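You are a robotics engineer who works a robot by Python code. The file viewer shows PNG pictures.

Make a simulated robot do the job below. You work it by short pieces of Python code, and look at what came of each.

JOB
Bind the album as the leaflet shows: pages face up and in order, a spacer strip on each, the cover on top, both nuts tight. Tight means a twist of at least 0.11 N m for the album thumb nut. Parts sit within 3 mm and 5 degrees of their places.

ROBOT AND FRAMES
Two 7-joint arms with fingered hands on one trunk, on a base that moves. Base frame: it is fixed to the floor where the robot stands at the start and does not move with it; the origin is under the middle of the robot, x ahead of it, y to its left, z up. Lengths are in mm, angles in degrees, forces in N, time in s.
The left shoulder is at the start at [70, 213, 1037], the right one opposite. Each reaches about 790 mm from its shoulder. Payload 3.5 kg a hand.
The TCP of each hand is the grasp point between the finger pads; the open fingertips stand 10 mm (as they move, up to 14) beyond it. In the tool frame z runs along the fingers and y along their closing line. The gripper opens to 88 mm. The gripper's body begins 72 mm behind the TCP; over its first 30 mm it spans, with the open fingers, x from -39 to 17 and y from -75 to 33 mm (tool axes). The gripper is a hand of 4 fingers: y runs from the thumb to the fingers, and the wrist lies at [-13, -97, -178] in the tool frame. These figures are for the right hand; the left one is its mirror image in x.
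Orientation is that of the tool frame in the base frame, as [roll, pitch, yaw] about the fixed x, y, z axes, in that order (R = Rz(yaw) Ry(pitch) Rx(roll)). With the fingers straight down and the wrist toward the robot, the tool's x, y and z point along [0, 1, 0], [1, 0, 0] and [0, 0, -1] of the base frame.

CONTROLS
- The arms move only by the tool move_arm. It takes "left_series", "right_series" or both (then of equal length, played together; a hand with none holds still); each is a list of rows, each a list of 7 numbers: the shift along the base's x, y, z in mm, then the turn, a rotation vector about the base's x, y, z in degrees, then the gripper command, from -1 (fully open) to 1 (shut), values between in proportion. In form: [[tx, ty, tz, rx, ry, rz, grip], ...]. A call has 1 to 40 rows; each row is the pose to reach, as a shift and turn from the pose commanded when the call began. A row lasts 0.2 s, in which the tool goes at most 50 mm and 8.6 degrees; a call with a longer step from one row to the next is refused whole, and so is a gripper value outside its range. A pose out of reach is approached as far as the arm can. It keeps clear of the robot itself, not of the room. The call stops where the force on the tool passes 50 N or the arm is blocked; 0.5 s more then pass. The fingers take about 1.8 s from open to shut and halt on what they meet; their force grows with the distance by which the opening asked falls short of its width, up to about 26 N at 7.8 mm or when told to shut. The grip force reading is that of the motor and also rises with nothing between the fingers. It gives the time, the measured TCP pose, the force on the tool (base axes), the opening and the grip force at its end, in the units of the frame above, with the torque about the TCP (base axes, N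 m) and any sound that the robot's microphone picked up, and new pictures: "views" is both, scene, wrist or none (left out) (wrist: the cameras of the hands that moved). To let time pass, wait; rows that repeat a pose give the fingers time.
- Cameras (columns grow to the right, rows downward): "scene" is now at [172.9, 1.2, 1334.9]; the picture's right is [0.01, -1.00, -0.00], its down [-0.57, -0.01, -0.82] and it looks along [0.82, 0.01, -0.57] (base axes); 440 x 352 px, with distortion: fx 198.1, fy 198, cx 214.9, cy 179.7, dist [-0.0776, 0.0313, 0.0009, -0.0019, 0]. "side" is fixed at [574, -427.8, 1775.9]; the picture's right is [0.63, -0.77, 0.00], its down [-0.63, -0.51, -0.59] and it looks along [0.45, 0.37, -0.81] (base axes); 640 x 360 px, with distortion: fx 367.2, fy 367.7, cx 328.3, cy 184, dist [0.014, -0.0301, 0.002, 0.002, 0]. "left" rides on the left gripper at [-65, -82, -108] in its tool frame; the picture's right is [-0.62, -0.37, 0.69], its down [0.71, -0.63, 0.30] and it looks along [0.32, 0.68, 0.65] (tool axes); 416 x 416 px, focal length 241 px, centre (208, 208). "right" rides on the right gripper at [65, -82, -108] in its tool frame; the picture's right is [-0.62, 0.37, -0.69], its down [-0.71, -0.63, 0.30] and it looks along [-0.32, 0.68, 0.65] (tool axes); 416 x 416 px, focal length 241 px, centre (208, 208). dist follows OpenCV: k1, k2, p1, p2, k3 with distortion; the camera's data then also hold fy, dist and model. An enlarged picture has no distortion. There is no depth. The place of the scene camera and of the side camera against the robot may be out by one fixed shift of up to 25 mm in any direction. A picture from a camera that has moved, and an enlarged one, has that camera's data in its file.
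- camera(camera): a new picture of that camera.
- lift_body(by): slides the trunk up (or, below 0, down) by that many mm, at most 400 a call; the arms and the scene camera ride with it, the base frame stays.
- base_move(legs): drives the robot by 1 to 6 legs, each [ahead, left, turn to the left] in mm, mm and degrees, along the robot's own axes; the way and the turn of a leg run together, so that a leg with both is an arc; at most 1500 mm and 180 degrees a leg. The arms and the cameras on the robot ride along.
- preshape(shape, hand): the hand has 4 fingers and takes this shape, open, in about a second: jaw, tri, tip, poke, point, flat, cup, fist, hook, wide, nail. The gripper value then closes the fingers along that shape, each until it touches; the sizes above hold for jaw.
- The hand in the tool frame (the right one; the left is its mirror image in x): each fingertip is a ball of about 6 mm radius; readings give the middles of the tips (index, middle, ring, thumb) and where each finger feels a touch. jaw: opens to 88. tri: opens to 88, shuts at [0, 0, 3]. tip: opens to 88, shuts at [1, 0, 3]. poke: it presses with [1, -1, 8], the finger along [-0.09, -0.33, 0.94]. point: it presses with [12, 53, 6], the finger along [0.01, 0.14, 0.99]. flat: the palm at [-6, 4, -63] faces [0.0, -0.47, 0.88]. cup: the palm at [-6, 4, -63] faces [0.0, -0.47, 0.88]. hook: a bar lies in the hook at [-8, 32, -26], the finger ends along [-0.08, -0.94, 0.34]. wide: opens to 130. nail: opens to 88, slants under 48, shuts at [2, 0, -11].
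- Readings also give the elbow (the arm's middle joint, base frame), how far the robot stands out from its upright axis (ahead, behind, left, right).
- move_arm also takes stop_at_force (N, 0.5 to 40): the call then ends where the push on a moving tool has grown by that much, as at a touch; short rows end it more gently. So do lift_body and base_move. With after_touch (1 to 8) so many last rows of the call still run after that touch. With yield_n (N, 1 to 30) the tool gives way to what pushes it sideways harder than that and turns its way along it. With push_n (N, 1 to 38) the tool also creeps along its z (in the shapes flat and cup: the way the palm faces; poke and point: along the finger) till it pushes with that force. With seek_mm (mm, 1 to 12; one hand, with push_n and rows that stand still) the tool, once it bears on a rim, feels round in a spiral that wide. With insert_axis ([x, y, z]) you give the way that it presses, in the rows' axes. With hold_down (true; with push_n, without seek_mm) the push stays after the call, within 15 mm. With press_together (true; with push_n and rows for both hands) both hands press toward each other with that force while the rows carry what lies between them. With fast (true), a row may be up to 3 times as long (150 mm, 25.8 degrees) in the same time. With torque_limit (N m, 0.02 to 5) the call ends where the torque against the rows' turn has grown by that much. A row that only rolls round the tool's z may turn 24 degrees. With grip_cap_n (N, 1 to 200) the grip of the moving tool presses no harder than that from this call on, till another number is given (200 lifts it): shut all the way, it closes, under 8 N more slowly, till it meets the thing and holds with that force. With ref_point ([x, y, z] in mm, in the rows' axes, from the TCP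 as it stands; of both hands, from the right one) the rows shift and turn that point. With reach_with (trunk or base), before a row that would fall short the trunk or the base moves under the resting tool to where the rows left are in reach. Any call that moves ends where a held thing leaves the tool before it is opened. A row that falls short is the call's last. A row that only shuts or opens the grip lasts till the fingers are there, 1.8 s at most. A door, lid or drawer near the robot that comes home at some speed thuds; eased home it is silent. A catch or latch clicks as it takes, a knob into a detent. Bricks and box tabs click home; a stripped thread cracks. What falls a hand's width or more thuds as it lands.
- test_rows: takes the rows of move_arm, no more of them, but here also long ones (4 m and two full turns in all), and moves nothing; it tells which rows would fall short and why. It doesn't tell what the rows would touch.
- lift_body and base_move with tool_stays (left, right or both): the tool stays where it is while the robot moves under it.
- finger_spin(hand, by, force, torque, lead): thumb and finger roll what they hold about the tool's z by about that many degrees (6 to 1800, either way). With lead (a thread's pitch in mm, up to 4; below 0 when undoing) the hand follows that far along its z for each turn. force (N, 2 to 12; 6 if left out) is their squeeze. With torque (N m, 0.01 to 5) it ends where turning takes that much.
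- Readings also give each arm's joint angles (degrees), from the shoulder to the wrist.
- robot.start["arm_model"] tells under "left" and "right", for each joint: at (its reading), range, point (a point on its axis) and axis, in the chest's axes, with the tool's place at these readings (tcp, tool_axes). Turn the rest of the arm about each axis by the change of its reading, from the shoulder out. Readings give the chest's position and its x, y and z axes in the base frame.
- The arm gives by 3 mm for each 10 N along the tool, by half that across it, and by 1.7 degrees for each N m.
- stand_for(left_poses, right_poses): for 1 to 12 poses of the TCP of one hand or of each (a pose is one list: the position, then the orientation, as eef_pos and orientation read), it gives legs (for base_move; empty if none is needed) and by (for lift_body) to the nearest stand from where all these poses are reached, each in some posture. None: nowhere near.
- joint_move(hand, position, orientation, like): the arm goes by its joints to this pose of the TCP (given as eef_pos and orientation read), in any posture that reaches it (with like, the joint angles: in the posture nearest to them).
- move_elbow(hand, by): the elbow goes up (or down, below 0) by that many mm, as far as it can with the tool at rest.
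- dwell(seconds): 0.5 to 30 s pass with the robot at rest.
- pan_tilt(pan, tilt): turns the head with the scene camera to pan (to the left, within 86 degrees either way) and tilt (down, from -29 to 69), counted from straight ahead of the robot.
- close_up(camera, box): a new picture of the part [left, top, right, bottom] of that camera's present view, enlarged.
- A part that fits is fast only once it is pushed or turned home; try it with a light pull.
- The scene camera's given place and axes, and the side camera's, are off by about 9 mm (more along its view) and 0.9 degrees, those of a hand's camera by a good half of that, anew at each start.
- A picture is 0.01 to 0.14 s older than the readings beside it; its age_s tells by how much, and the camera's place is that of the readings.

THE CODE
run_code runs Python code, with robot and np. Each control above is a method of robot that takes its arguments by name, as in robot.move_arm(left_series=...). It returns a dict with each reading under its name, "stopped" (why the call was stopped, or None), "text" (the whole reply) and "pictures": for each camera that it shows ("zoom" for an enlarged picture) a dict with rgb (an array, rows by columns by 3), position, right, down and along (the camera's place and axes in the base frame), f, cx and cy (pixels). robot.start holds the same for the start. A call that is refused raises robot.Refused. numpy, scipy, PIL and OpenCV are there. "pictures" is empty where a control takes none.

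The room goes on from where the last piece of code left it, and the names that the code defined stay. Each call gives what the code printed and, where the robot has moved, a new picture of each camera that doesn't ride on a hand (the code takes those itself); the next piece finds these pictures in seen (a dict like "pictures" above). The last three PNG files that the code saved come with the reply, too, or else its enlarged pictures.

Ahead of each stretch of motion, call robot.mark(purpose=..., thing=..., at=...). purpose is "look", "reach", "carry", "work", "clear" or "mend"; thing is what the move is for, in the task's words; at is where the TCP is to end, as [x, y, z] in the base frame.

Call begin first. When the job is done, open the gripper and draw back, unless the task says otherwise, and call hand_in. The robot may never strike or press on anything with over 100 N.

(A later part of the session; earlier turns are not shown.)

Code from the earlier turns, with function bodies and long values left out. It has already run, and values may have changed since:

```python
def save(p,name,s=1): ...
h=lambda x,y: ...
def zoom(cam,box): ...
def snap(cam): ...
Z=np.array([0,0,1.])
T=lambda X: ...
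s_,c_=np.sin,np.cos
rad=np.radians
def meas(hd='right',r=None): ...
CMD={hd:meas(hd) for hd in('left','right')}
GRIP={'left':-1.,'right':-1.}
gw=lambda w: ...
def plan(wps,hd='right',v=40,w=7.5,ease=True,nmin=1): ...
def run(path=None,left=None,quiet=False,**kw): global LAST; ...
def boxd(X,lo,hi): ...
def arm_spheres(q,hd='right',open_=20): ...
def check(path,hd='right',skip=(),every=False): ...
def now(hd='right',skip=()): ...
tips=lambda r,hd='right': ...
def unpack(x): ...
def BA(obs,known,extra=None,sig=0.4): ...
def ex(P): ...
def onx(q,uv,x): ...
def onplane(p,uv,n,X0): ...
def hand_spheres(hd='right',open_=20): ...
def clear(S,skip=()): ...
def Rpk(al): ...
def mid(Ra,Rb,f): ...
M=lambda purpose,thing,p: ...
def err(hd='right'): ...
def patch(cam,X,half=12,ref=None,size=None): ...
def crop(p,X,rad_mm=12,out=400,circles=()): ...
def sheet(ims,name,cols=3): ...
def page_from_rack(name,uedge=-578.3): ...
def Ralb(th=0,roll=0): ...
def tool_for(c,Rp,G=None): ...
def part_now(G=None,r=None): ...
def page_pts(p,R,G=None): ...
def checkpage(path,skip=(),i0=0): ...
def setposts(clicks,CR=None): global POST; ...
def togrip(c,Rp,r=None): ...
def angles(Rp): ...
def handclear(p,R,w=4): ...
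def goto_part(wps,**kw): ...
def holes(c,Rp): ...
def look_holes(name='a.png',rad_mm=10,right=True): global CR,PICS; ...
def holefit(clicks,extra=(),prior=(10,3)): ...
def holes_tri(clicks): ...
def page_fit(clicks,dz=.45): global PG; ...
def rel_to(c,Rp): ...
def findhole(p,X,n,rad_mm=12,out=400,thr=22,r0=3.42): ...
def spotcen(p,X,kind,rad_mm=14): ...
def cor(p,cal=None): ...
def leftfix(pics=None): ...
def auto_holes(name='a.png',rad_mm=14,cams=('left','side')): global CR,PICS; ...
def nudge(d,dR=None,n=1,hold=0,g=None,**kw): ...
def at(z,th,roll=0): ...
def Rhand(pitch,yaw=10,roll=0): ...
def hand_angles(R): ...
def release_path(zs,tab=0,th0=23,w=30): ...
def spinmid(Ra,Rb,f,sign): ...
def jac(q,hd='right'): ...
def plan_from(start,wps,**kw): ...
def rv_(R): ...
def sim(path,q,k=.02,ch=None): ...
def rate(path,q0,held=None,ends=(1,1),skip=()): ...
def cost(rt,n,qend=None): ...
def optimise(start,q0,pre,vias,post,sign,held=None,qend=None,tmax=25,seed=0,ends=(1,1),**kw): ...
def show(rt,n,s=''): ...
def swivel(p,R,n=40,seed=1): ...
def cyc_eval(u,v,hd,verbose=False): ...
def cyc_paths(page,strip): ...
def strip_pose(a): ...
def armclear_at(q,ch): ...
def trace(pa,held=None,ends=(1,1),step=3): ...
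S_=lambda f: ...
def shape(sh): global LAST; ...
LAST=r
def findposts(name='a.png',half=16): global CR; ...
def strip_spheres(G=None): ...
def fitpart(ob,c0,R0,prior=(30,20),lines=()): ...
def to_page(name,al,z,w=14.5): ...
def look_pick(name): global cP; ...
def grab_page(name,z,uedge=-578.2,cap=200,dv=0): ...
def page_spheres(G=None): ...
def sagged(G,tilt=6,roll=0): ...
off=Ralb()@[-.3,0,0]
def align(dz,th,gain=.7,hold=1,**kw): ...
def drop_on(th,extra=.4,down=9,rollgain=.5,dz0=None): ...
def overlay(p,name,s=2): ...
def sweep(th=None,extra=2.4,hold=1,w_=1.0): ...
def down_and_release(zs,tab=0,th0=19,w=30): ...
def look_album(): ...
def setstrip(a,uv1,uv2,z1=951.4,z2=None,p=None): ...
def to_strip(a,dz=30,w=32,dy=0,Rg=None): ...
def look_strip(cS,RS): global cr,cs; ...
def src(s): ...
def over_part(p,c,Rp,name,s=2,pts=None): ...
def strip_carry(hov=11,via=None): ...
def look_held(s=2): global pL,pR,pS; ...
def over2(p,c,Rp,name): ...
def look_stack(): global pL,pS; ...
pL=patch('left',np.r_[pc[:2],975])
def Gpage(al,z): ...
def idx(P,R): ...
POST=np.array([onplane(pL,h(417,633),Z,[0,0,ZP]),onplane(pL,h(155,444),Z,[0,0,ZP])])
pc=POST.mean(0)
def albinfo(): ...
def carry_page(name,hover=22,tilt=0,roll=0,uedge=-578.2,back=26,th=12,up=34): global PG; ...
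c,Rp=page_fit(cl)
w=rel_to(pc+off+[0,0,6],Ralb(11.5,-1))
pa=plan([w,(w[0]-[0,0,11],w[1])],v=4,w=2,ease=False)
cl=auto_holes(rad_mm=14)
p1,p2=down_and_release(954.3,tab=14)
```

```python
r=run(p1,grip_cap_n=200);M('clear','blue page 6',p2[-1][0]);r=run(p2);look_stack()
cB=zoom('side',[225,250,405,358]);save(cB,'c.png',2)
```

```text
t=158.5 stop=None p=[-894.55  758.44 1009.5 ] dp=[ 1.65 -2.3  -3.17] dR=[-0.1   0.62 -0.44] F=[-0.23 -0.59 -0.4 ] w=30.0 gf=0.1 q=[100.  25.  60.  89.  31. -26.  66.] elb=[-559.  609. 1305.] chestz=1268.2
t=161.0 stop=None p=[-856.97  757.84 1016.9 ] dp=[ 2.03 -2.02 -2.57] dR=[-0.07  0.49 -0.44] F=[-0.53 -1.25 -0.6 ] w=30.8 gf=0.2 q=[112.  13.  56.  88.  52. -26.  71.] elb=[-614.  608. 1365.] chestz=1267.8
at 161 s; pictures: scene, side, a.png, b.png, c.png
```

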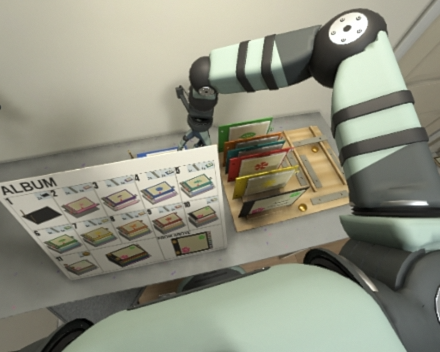

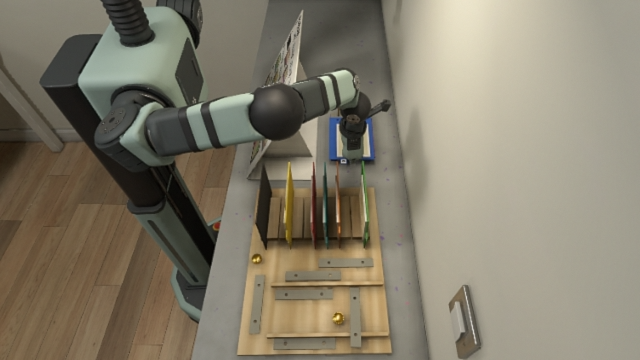

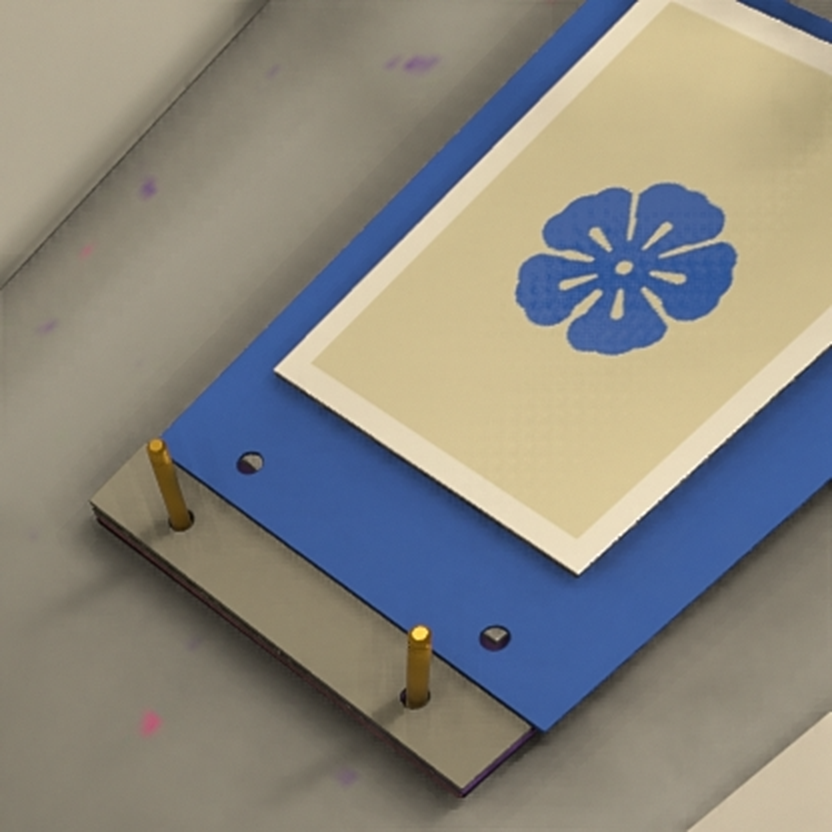

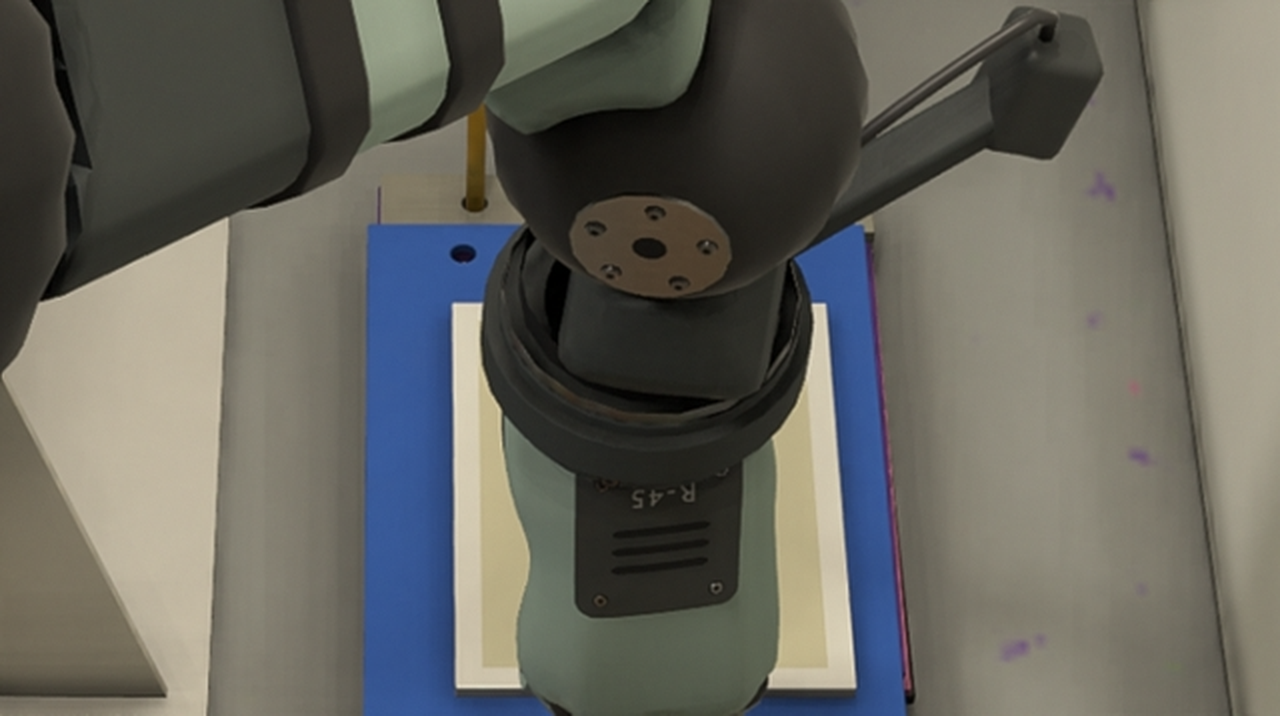

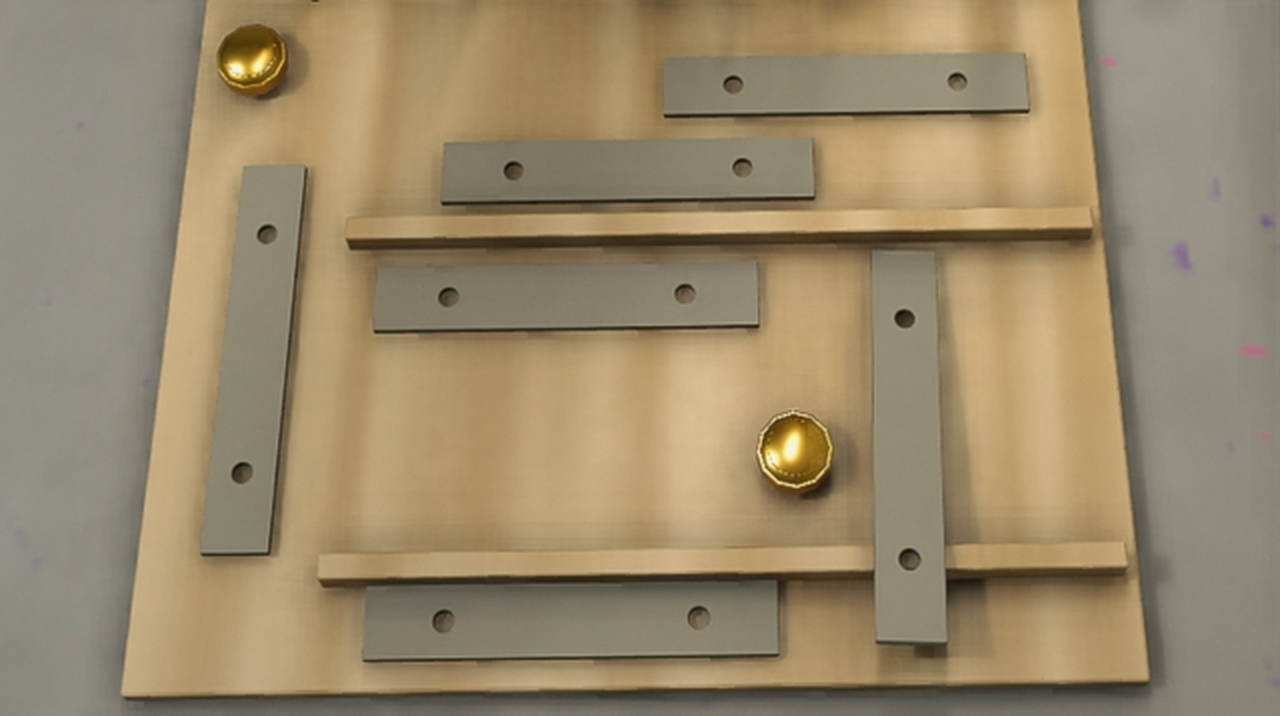

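```python
pR=snap('right');save(pR,'a.png',2)
pS=patch('side',[-860,760,970]);save(pS,'b.png',2)
pL2=patch('left',[-860,760,970]);pL2['fix']=leftfix();save(pL2,'c.png',2)
Hb=np.array([onplane(pL,h(495,637),Z,[0,0,957.3]),onplane(pL,h(250,462),Z,[0,0,957.3])]);print(Hb,Hb-POST,np.linalg.norm(Hb[1]-Hb[0]))
print([T(x) for x in tips(LAST)])
```

```text
[[-1012.1    725.91   957.3 ]
 [-1011.03   806.48   957.3 ]] [[ 22.03  -3.73 -53.1 ]
 [ 22.41  -3.62 -53.1 ]] 80.57677385546944
[array([-846.43,  765.63,  998.49]), array([-843.73,  753.08,  999.6 ]), array([-823.68,  741.42, 1053.8 ]), array([-873.3 ,  755.79, 1031.34])]
at 161 s; pictures: a.png, b.png, c.png
```

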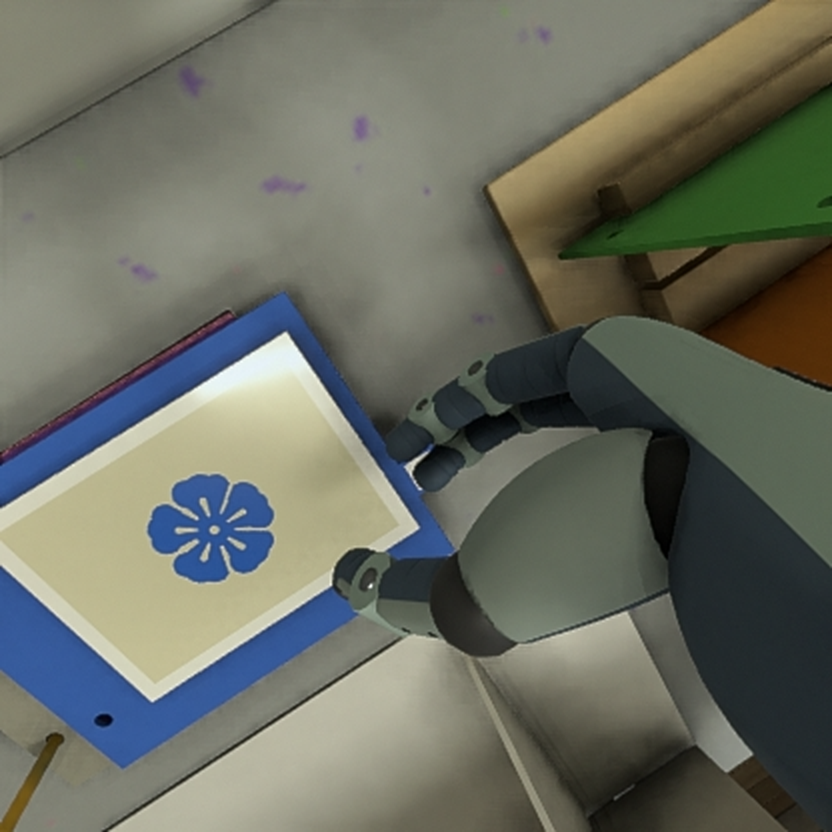

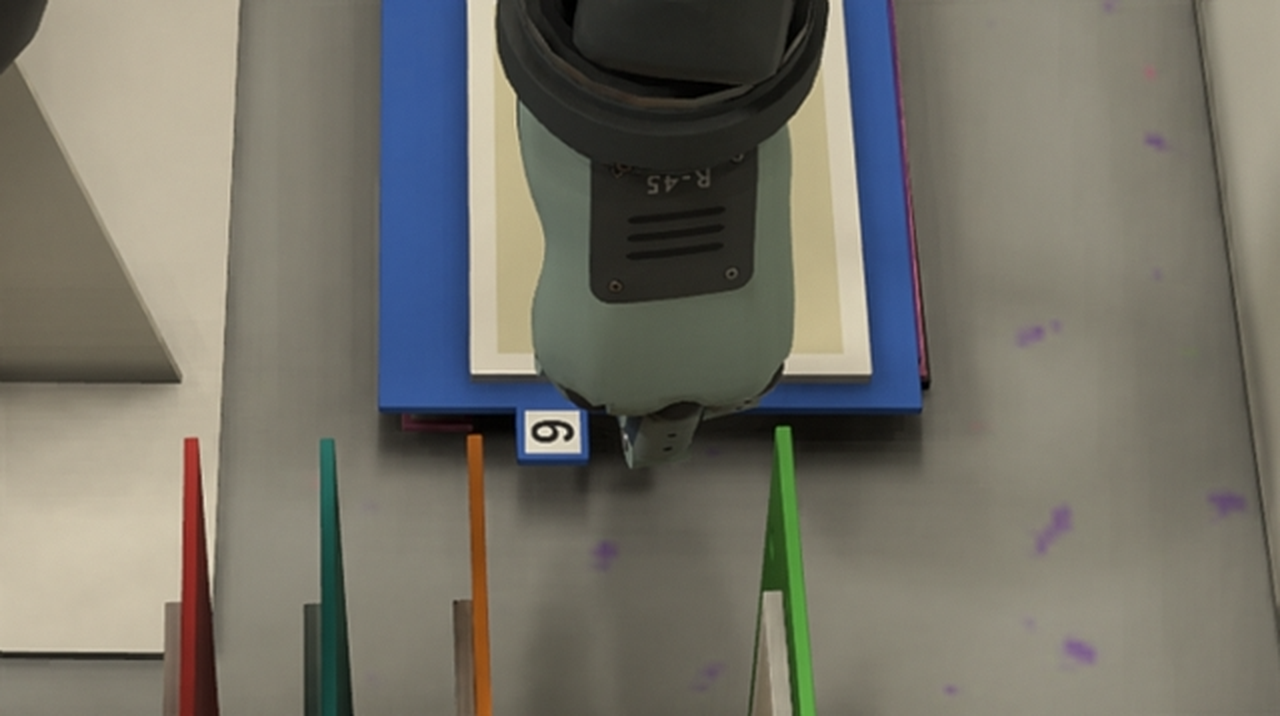

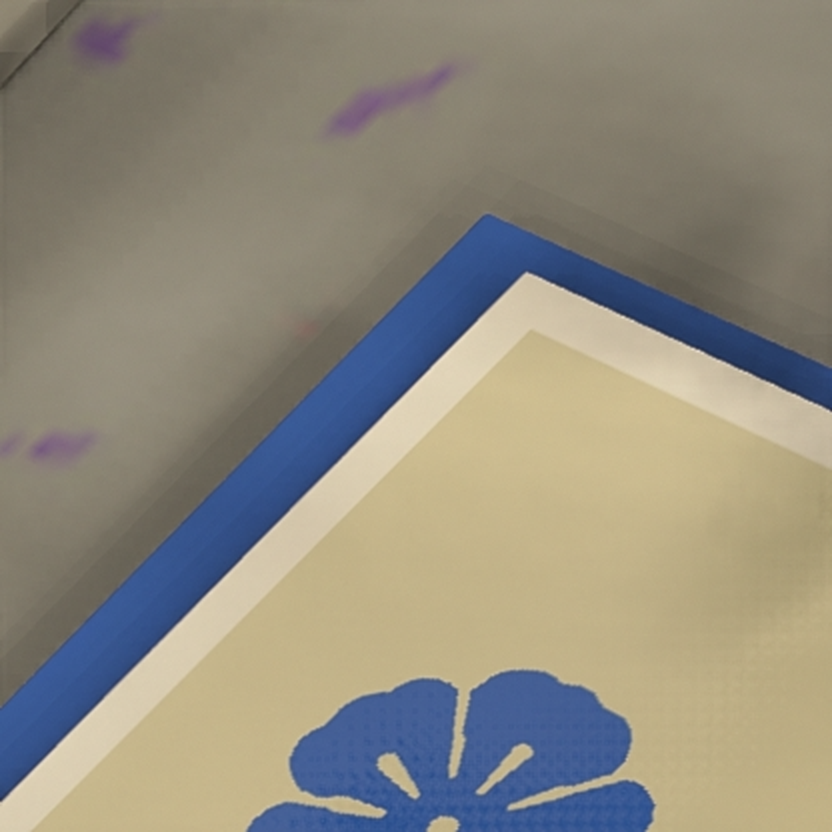

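```python
print(onplane(pS,h(379,408),Z,[0,0,957.3]),onplane(pS,h(921,408),Z,[0,0,957.3]),onplane(pL2,h(487,214),Z,[0,0,957.3]))
e_=err();w_=30;F=np.array([0.5,w_/2+6.5,3]);print(e_,hand_angles(CMD['right'][1]))
def wf(U,z,pitch,V=763): R=Rhand(pitch,8,0);return (np.array([U,V,z])-R@F-e_,R,gw(w_))
pa=plan([wf(-838,975,42),wf(-839,950,40),wf(-852,947.3,39),wf(-864,947.5,38)],v=11,w=4)
th=22;Rg=Rhand(th+1,8,0);pg=np.array([-1022.5+157.5*c_(rad(th))-3*s_(rad(th)),761,952+157.5*s_(rad(th))+3*c_(rad(th))])
pb=plan_from(pa[-1][:2],[wf(-865,960,36),wf(-867,980,29),(pg-e_,Rg,gw(w_))],v=12,w=4)
trace(pa+pb,ends=(0,0),step=0);print([round(handclear(p+e_,R,(1-g)*44)['rack']) for p,R,g in pa+pb]);print([round(handclear(p+e_,R,(1-g)*44)['table']) for p,R,g in pa+pb]);print(pg,pg+Rg@F)
```

```text
[-856.08  697.41  957.3 ] [-854.18  827.62  957.3 ] [-851.25  828.58  957.3 ]
[ 2.03 -2.02 -2.57] (np.float64(43.99999999999999), np.float64(9.13972428521278), np.float64(-7.951386703658792e-16))
 15 rows; margin 32.0 err 0 step 3 {'wall': 52, 'leaf': 63, 'rib': 74, 'rack': 11, 'board': 26, 'table': 5, 'switch': 272} end q [103.  24.  60.  87.  38. -27.  68.]
  test: every row is in reach
[28, 24, 22, 16, 10, 8, 17, 22, 25, 24, 22, 18, 16, 14, 14]
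[50, 41, 31, 19, 9, 4, 3, 3, 3, 8, 19, 29, 38, 43, 45]
[-877.59  761.   1013.78] [-872.07  762.23  992.82]
at 161 s; pictures: scene, side
```

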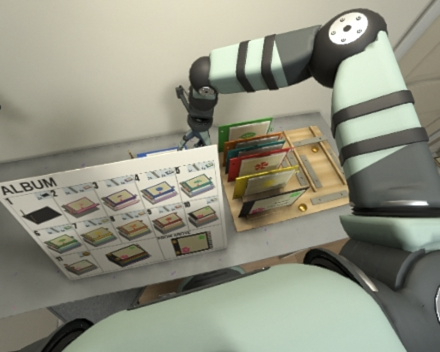

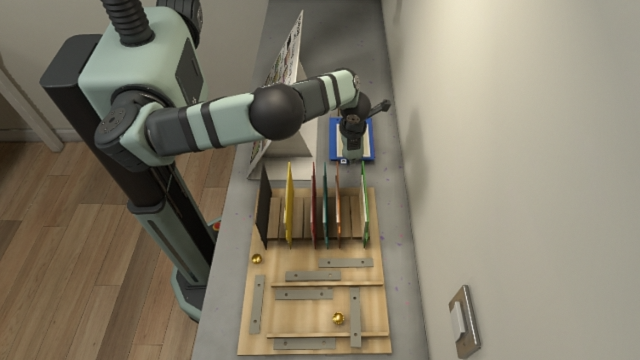

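```python
M('mend','blue page 6',pg);r=run(pa);print([T(x) for x in tips(LAST)])
save(zoom('right',[100,130,330,360]),'a.png',2);save(zoom('left',[290,70,416,200]),'b.png',2)
```

```text
t=163.3 stop=None p=[-873.64  762.9   967.5 ] dp=[ 3.11 -0.21 -1.35] dR=[ 0.28  0.14 -0.5 ] F=[2.33 0.12 6.3 ] w=29.8 gf=0.1 q=[104.  14.  55.  84.  45. -22.  70.] elb=[-618.  619. 1319.] chestz=1268.3
   right_touch [None, [-7.3, 35.5, -1.6], None, None]
[array([-864.79,  770.33,  948.08]), array([-864.29,  757.08,  950.43]), array([-837.25,  746.03, 1001.13]), array([-888.53,  761.29,  983.47])]
at 163 s; pictures: scene, side, a.png, b.png
```

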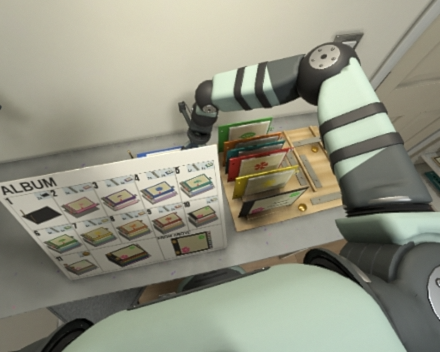

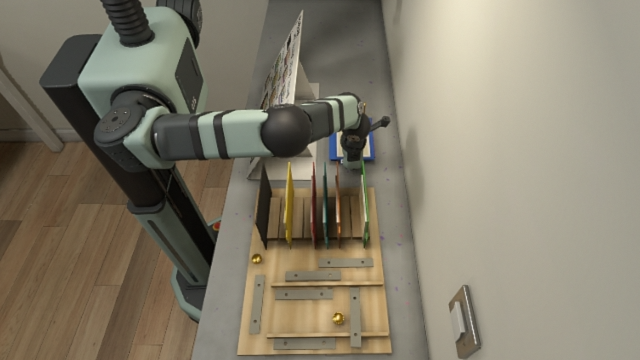

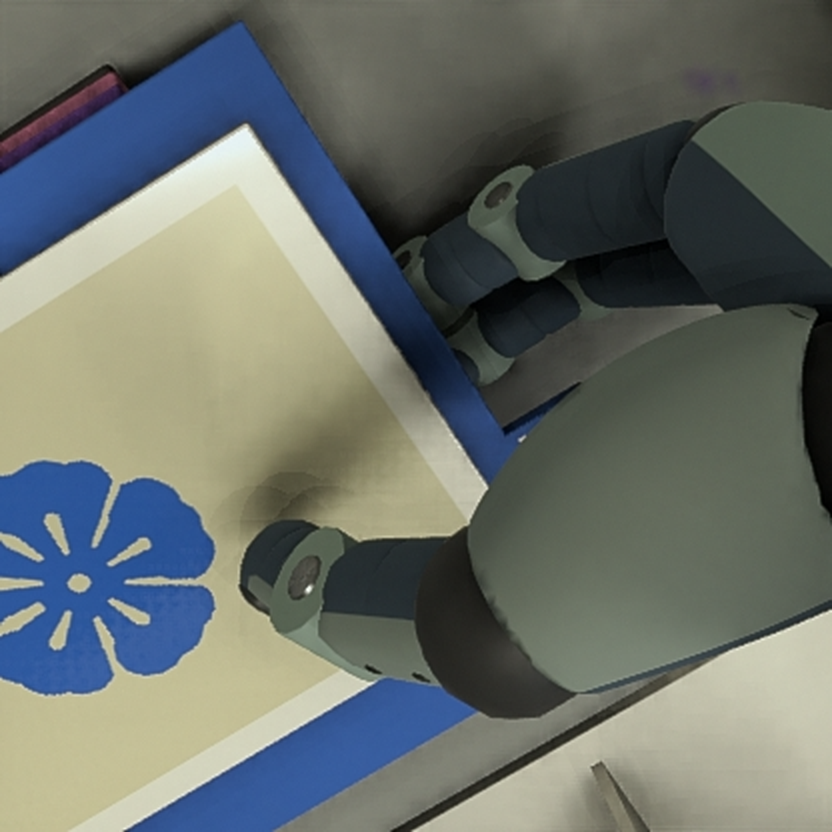

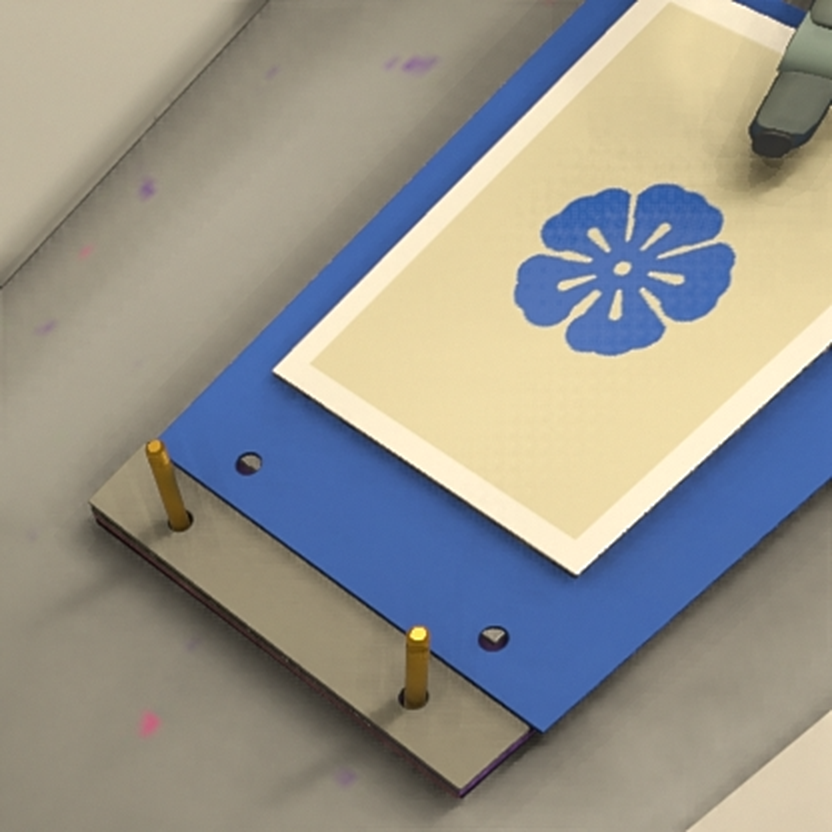

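```python
pb=plan([wf(-865.5,960,36),wf(-867.5,980,29),(pg-e_,Rg,gw(w_))],v=12,w=4)
r=run(pb);now();print([T(x) for x in tips(LAST)])
save(zoom('right',[100,130,330,360]),'a.png',2);pL=zoom('left',[290,70,416,200]);save(pL,'b.png',2)
```

```text
t=165.0 stop=None p=[-876.53  761.8  1012.1 ] dp=[ 3.1  -1.22 -4.25] dR=[ 0.27  0.24 -0.5 ] F=[-0.45 -0.53 -1.1 ] w=31.3 gf=0.1 q=[103.  25.  60.  89.  37. -26.  68.] elb=[-557.  603. 1316.] chestz=1268.3
   right_touch [None, [-9.1, 17.6, 1.9], [-22.7, 25.3, -24.3], None]
  clear hand {'wall': 56, 'leaf': 114, 'rib': 84, 'rack': 14, 'board': 57, 'table': 45, 'switch': 346} arm {'wall': 105, 'leaf': 93, 'rib': 112, 'rack': 54, 'board': 167, 'table': 192, 'switch': 270}
[array([-873.04,  768.59,  990.83]), array([-869.83,  754.88,  989.99]), array([-834.49,  746.09, 1034.69]), array([-886.77,  760.75, 1031.42])]
at 165 s; pictures: scene, side, a.png, b.png
```

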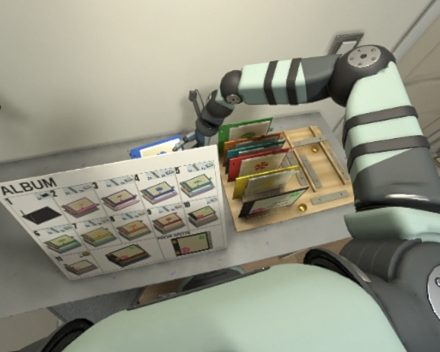

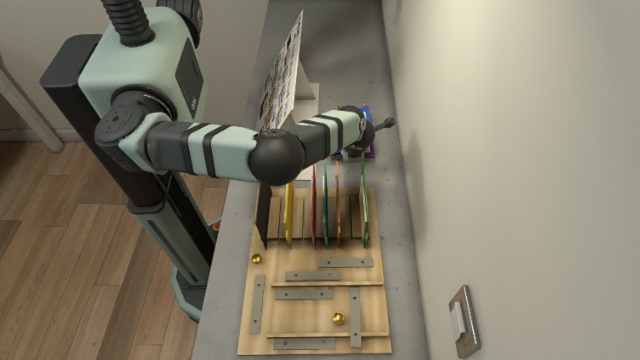

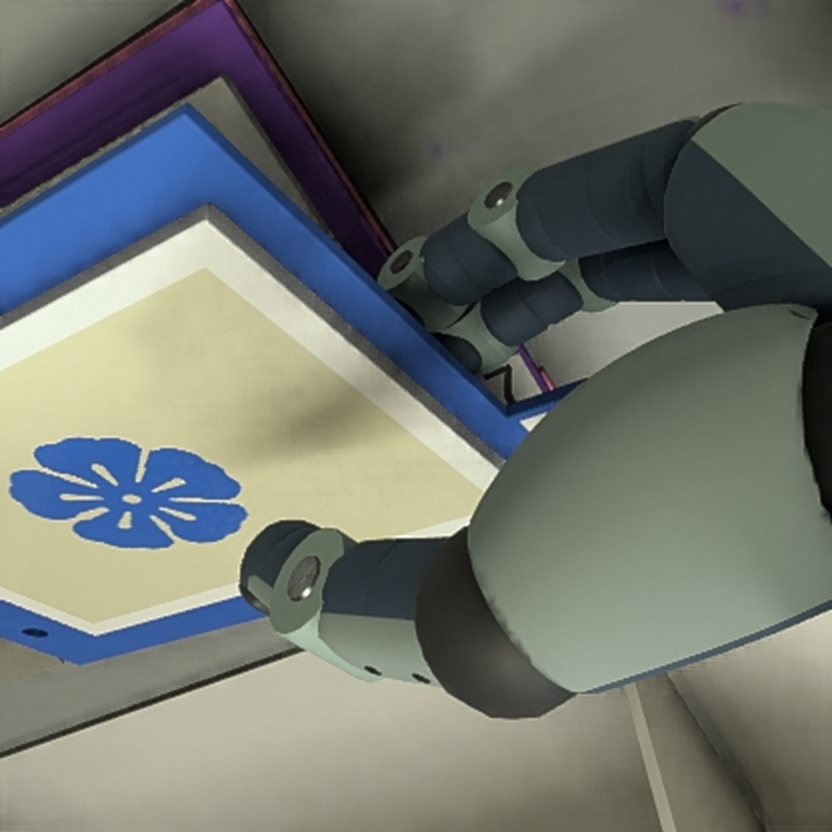

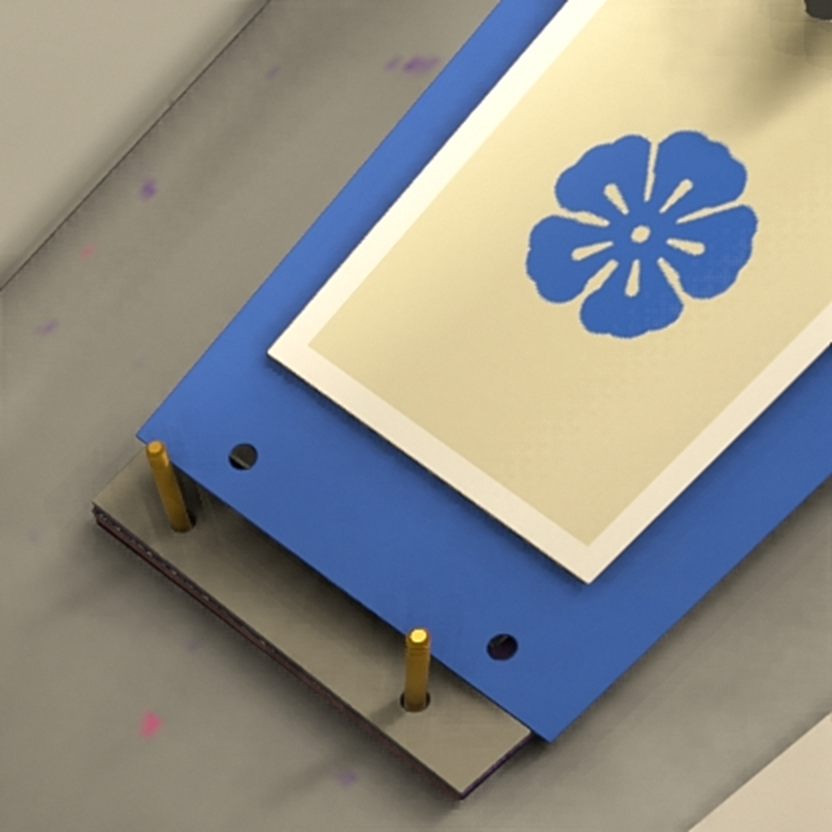

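```python
pL['fix']=leftfix();pR=zoom('right',[100,130,330,360])
ob=[(pL,h(502,647),(0,-40,0)),(pL,h(243,456),(0,40,0)),(pL,h(543,741),(-11,-65,0),.5),(pL,h(136,437),(-11,65,0),.5),(pR,h(187,105),(159,65,0),1.),(pR,h(35,633),(0,-40,0),1.5),(pR,h(79,664),(-11,-65,0),1.5)]
c,Rp=fitpart(ob,np.r_[Hb.mean(0)[:2],962],Ralb(15));print(c,angles(Rp),holes(c,Rp));G=togrip(c,Rp);print('tcp in page',-G[1].T@G[0])
for X in [T(x) for x in tips(LAST)]: print(Rp.T@(X-c))
pm,Rm=meas();print('ring touch',Rp.T@(pm+Rm@[-22.7,25.3,-24.3]-c),'mid touch',Rp.T@(pm+Rm@[-9.1,17.6,1.9]-c))
```

```text
fit res [0.4 0.2 1.  0.6 0.8 1.4 0.9] []
[-1016.44   760.63   975.36] roll 18.1 tilt 9.6 yaw 0.2 [[-1014.58   722.59   963.13]
 [-1018.3    798.67   987.59]]
tcp in page [144.07   5.84  11.64]
[143.92   5.63 -10.95]
[147.02  -7.82  -8.02]
[189.38  -4.15  30.94]
[137.2   11.22  31.72]
ring touch [176.07 -17.69  -1.34] mid touch [147.32  -7.57  -2.71]
at 165 s; pictures: 467_zoom.png, 468_zoom.png, 469_zoom.png
```

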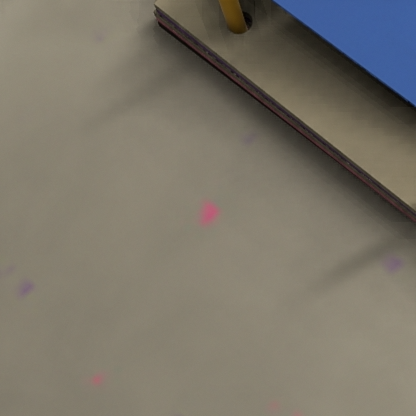

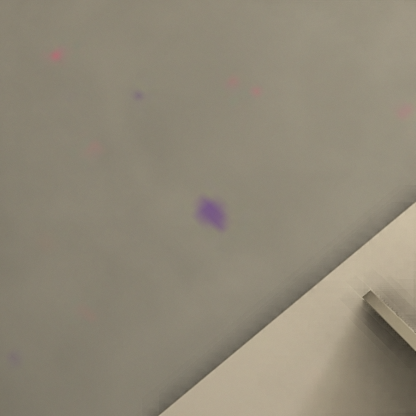

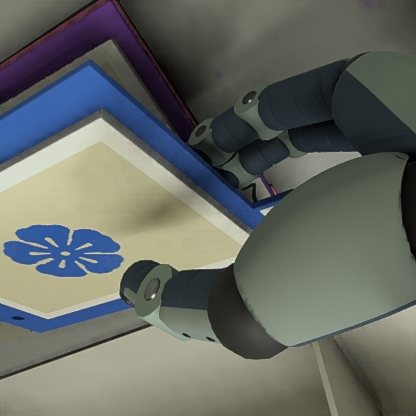

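```python
r=nudge([3,1.5,0],n=1,hold=1);print([T(x) for x in tips(LAST)])
pR=zoom('right',[100,130,330,360]);save(pR,'a.png',2);pL=zoom('left',[290,70,416,200]);pL['fix']=leftfix();save(pL,'b.png',2)
```

```text
t=166.0 stop=None p=[-875.67  764.22 1013.  ] dp=[ 0.96 -0.31 -3.35] dR=[ 0.27  0.24 -0.5 ] F=[ 0.03  0.5  -0.5 ] w=30.4 gf=0.1 q=[103.  25.  60.  89.  37. -26.  68.] elb=[-556.  607. 1320.] chestz=1268.3
   right_touch [None, [-9.1, 16.0, 1.9], [-23.2, 24.3, -24.0], None]
[array([-872.18,  771.  ,  991.73]), array([-869.74,  757.6 ,  992.1 ]), array([-833.63,  748.51, 1035.59]), array([-885.91,  763.16, 1032.32])]
at 166 s; pictures: scene, side, a.png, b.png
```

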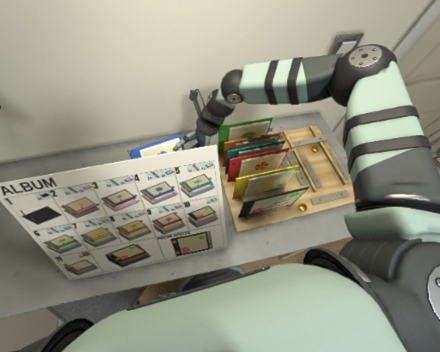

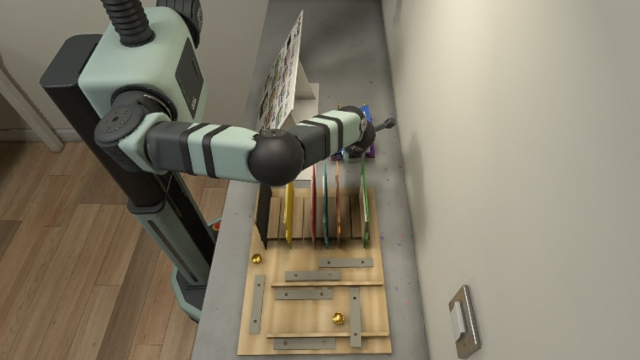

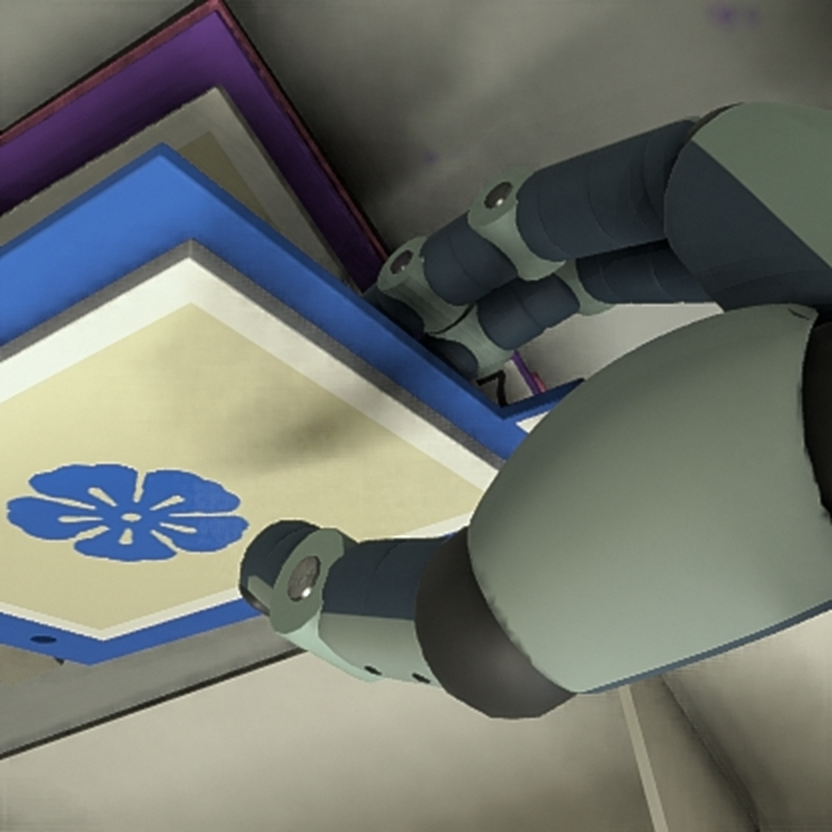

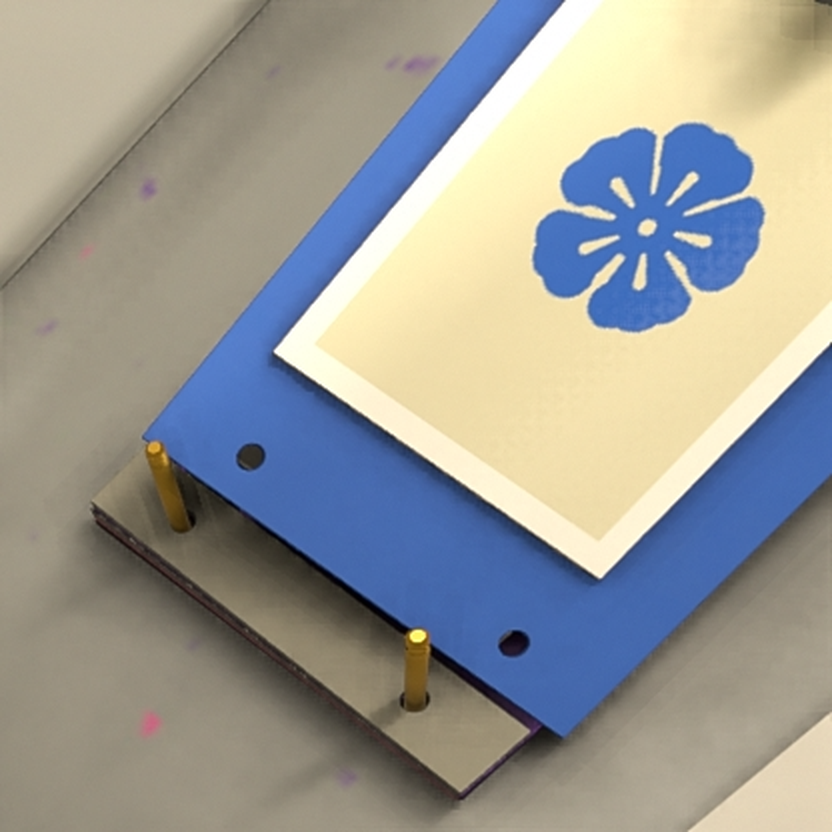

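```python
e_=np.array([2,-.7,-3.])
pa=plan([wf(-866,980,31,764),wf(-864,962,38,764),wf(-861,950.5,42,764)],v=12,w=4.5);r=run(pa);print([T(x) for x in tips(LAST)])
pR=zoom('right',[100,130,330,360]);save(pR,'a.png',2);pL=zoom('left',[290,70,416,200]);pL['fix']=leftfix();save(pL,'b.png',2)
```

```text
t=167.6 stop=None p=[-874.61  760.97  969.9 ] dp=[ 0.37 -1.65 -1.59] dR=[-0.16  0.48 -0.2 ] F=[ 0.69  0.2  -0.2 ] w=30.3 gf=0.1 q=[105.  11.  54.  84.  47. -22.  72.] elb=[-629.  617. 1329.] chestz=1267.9
[array([-864.59,  768.47,  951.09]), array([-862.71,  755.81,  953.08]), array([-841.82,  744.47, 1004.2 ]), array([-890.47,  759.27,  984.9 ])]
at 168 s; pictures: scene, side, a.png, b.png
```

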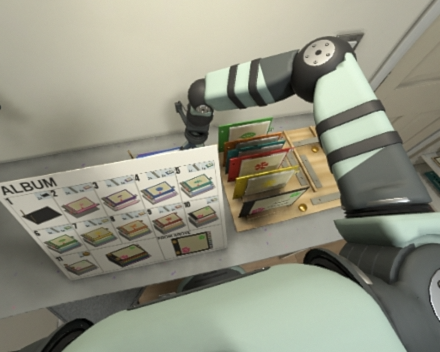

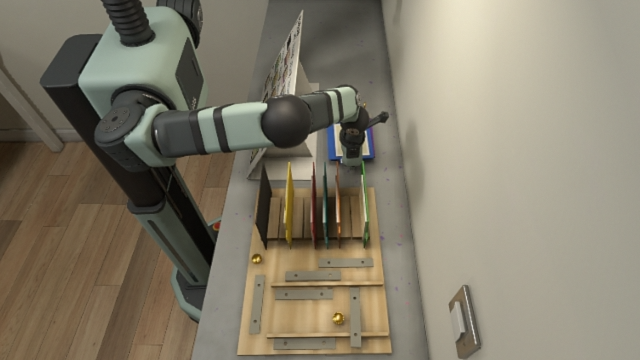

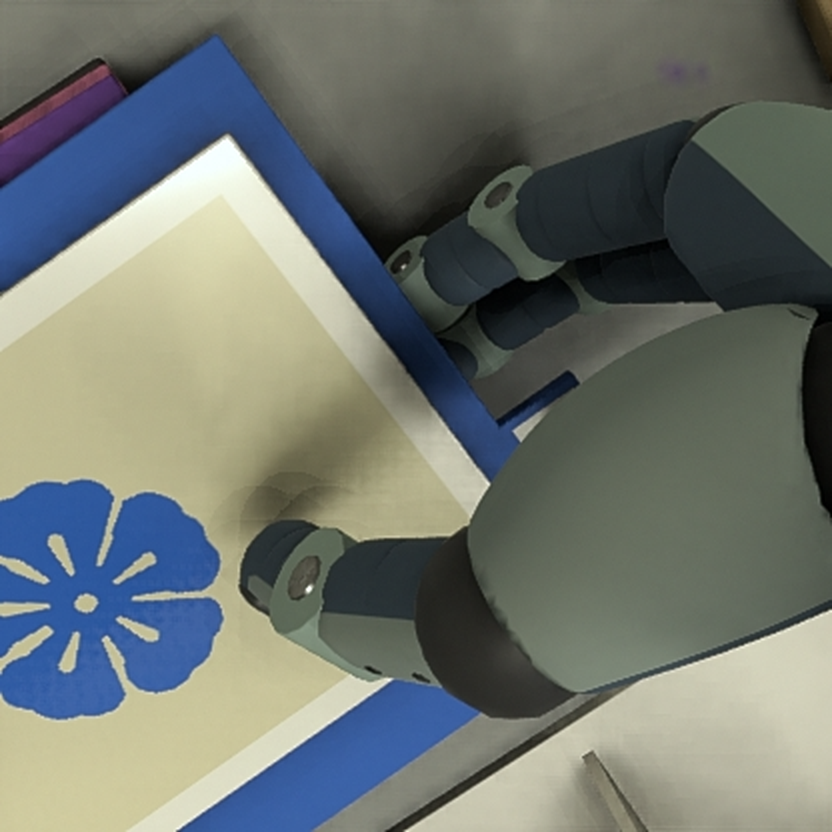

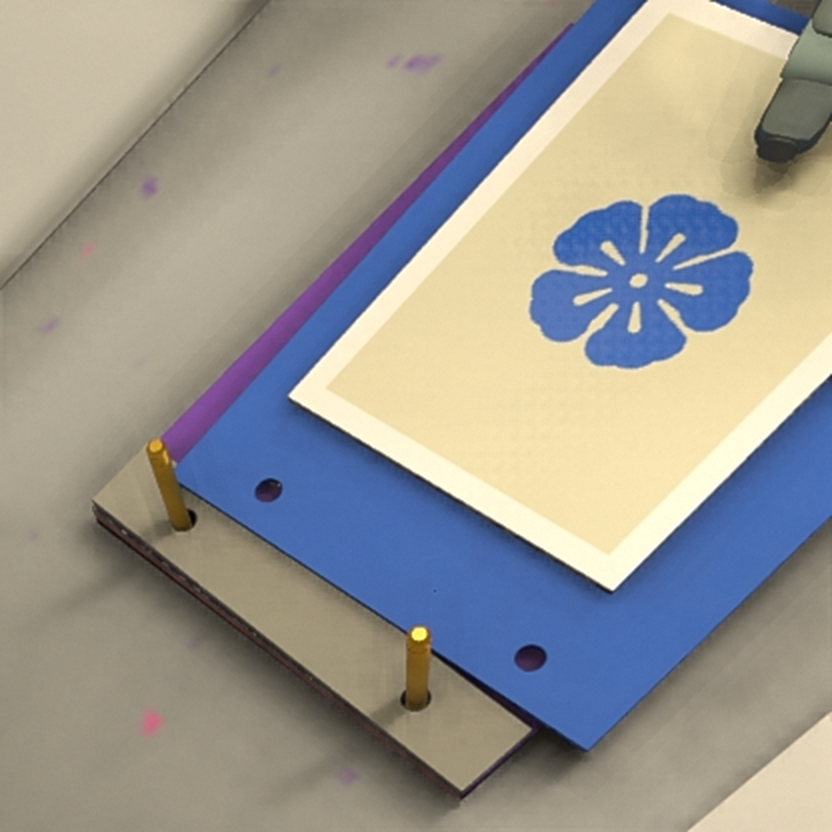

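```python
ob=[(pL,h(530,657),(0,-40,0)),(pL,h(268,490),(0,40,0)),(pL,h(587,750),(-11,-65,0),.5),(pR,h(217,36),(159,65,0),1.)]
c,Rp=fitpart(ob,np.r_[Hb.mean(0)[:2],957.3],Ralb(1),prior=(30,2));print(c,angles(Rp),holes(c,Rp));G=togrip(c,Rp);print('tcp in page',-G[1].T@G[0])
for X in [T(x) for x in tips(LAST)]: print(Rp.T@(X-c))
Hb=np.array([onplane(pL,h(530,657),Z,[0,0,957.5]),onplane(pL,h(268,490),Z,[0,0,957.5])]);print(Hb)
print(onplane(pR,h(217,36),Z,[0,0,961]),onplane(pR,h(498,425),Z,[0,0,961]),onplane(pR,h(573,375),Z,[0,0,961]))
```

```text
fit res [0.1 0.2 0.2 1. ] []
[-1014.13   755.74   961.67] roll -1.0 tilt 0.7 yaw 2.2 [[-1012.95   715.76   962.4 ]
 [-1015.31   795.71   960.94]]
tcp in page [139.69   0.96   6.66]
[149.72   8.5  -12.13]
[151.25  -4.24 -10.39]
[172.37 -17.13  40.27]
[123.97  -0.55  21.82]
[[-1011.64   716.4    957.5 ]
 [-1014.72   796.93   957.5 ]]
[-856.23  825.08  961.  ] [-853.46  745.85  961.  ] [-837.7   745.81  961.  ]
at 168 s; pictures: none, as the robot has not moved
```

```python
e_=np.array([1.3,-1,-2.2]);pg=np.array([-878.5,776,1013.5])
pa=plan([wf(-861,948.8,41,767),wf(-863,948.8,40,776),wf(-866,950,39,777.5),wf(-867,962,36,777.5),wf(-869,981,29,777.5),(pg-e_,Rg,gw(w_))],v=11,w=4)
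trace(pa,ends=(0,0),step=0);r=run(pa);print([T(x) for x in tips(LAST)])
pR=zoom('right',[100,130,330,360]);save(pR,'a.png',2);pL=zoom('left',[290,70,416,200]);pL['fix']=leftfix();save(pL,'b.png',2)
```

```text
8 rows; margin 33.0 err 0 step 3 {'wall': 38, 'leaf': 60, 'rib': 78, 'rack': 15, 'board': 42, 'table': 6, 'switch': 274} end q [103.  22.  59.  83.  37. -30.  66.]
  test: every row is in reach
t=169.5 stop=None p=[-877.31  776.99 1011.4 ] dp=[ 2.49 -0.01 -4.3 ] dR=[ 0.27  0.24 -0.5 ] F=[ 0.5  -0.03 -0.5 ] w=31.3 gf=0.1 q=[103.  23.  59.  84.  36. -29.  67.] elb=[-569.  609. 1318.] chestz=1267.9
[array([-873.82,  783.78,  990.13]), array([-871.1 ,  770.11,  990.71]), array([-835.27,  761.29, 1033.99]), array([-887.55,  775.94, 1030.72])]
at 170 s; pictures: scene, side, a.png, b.png
```

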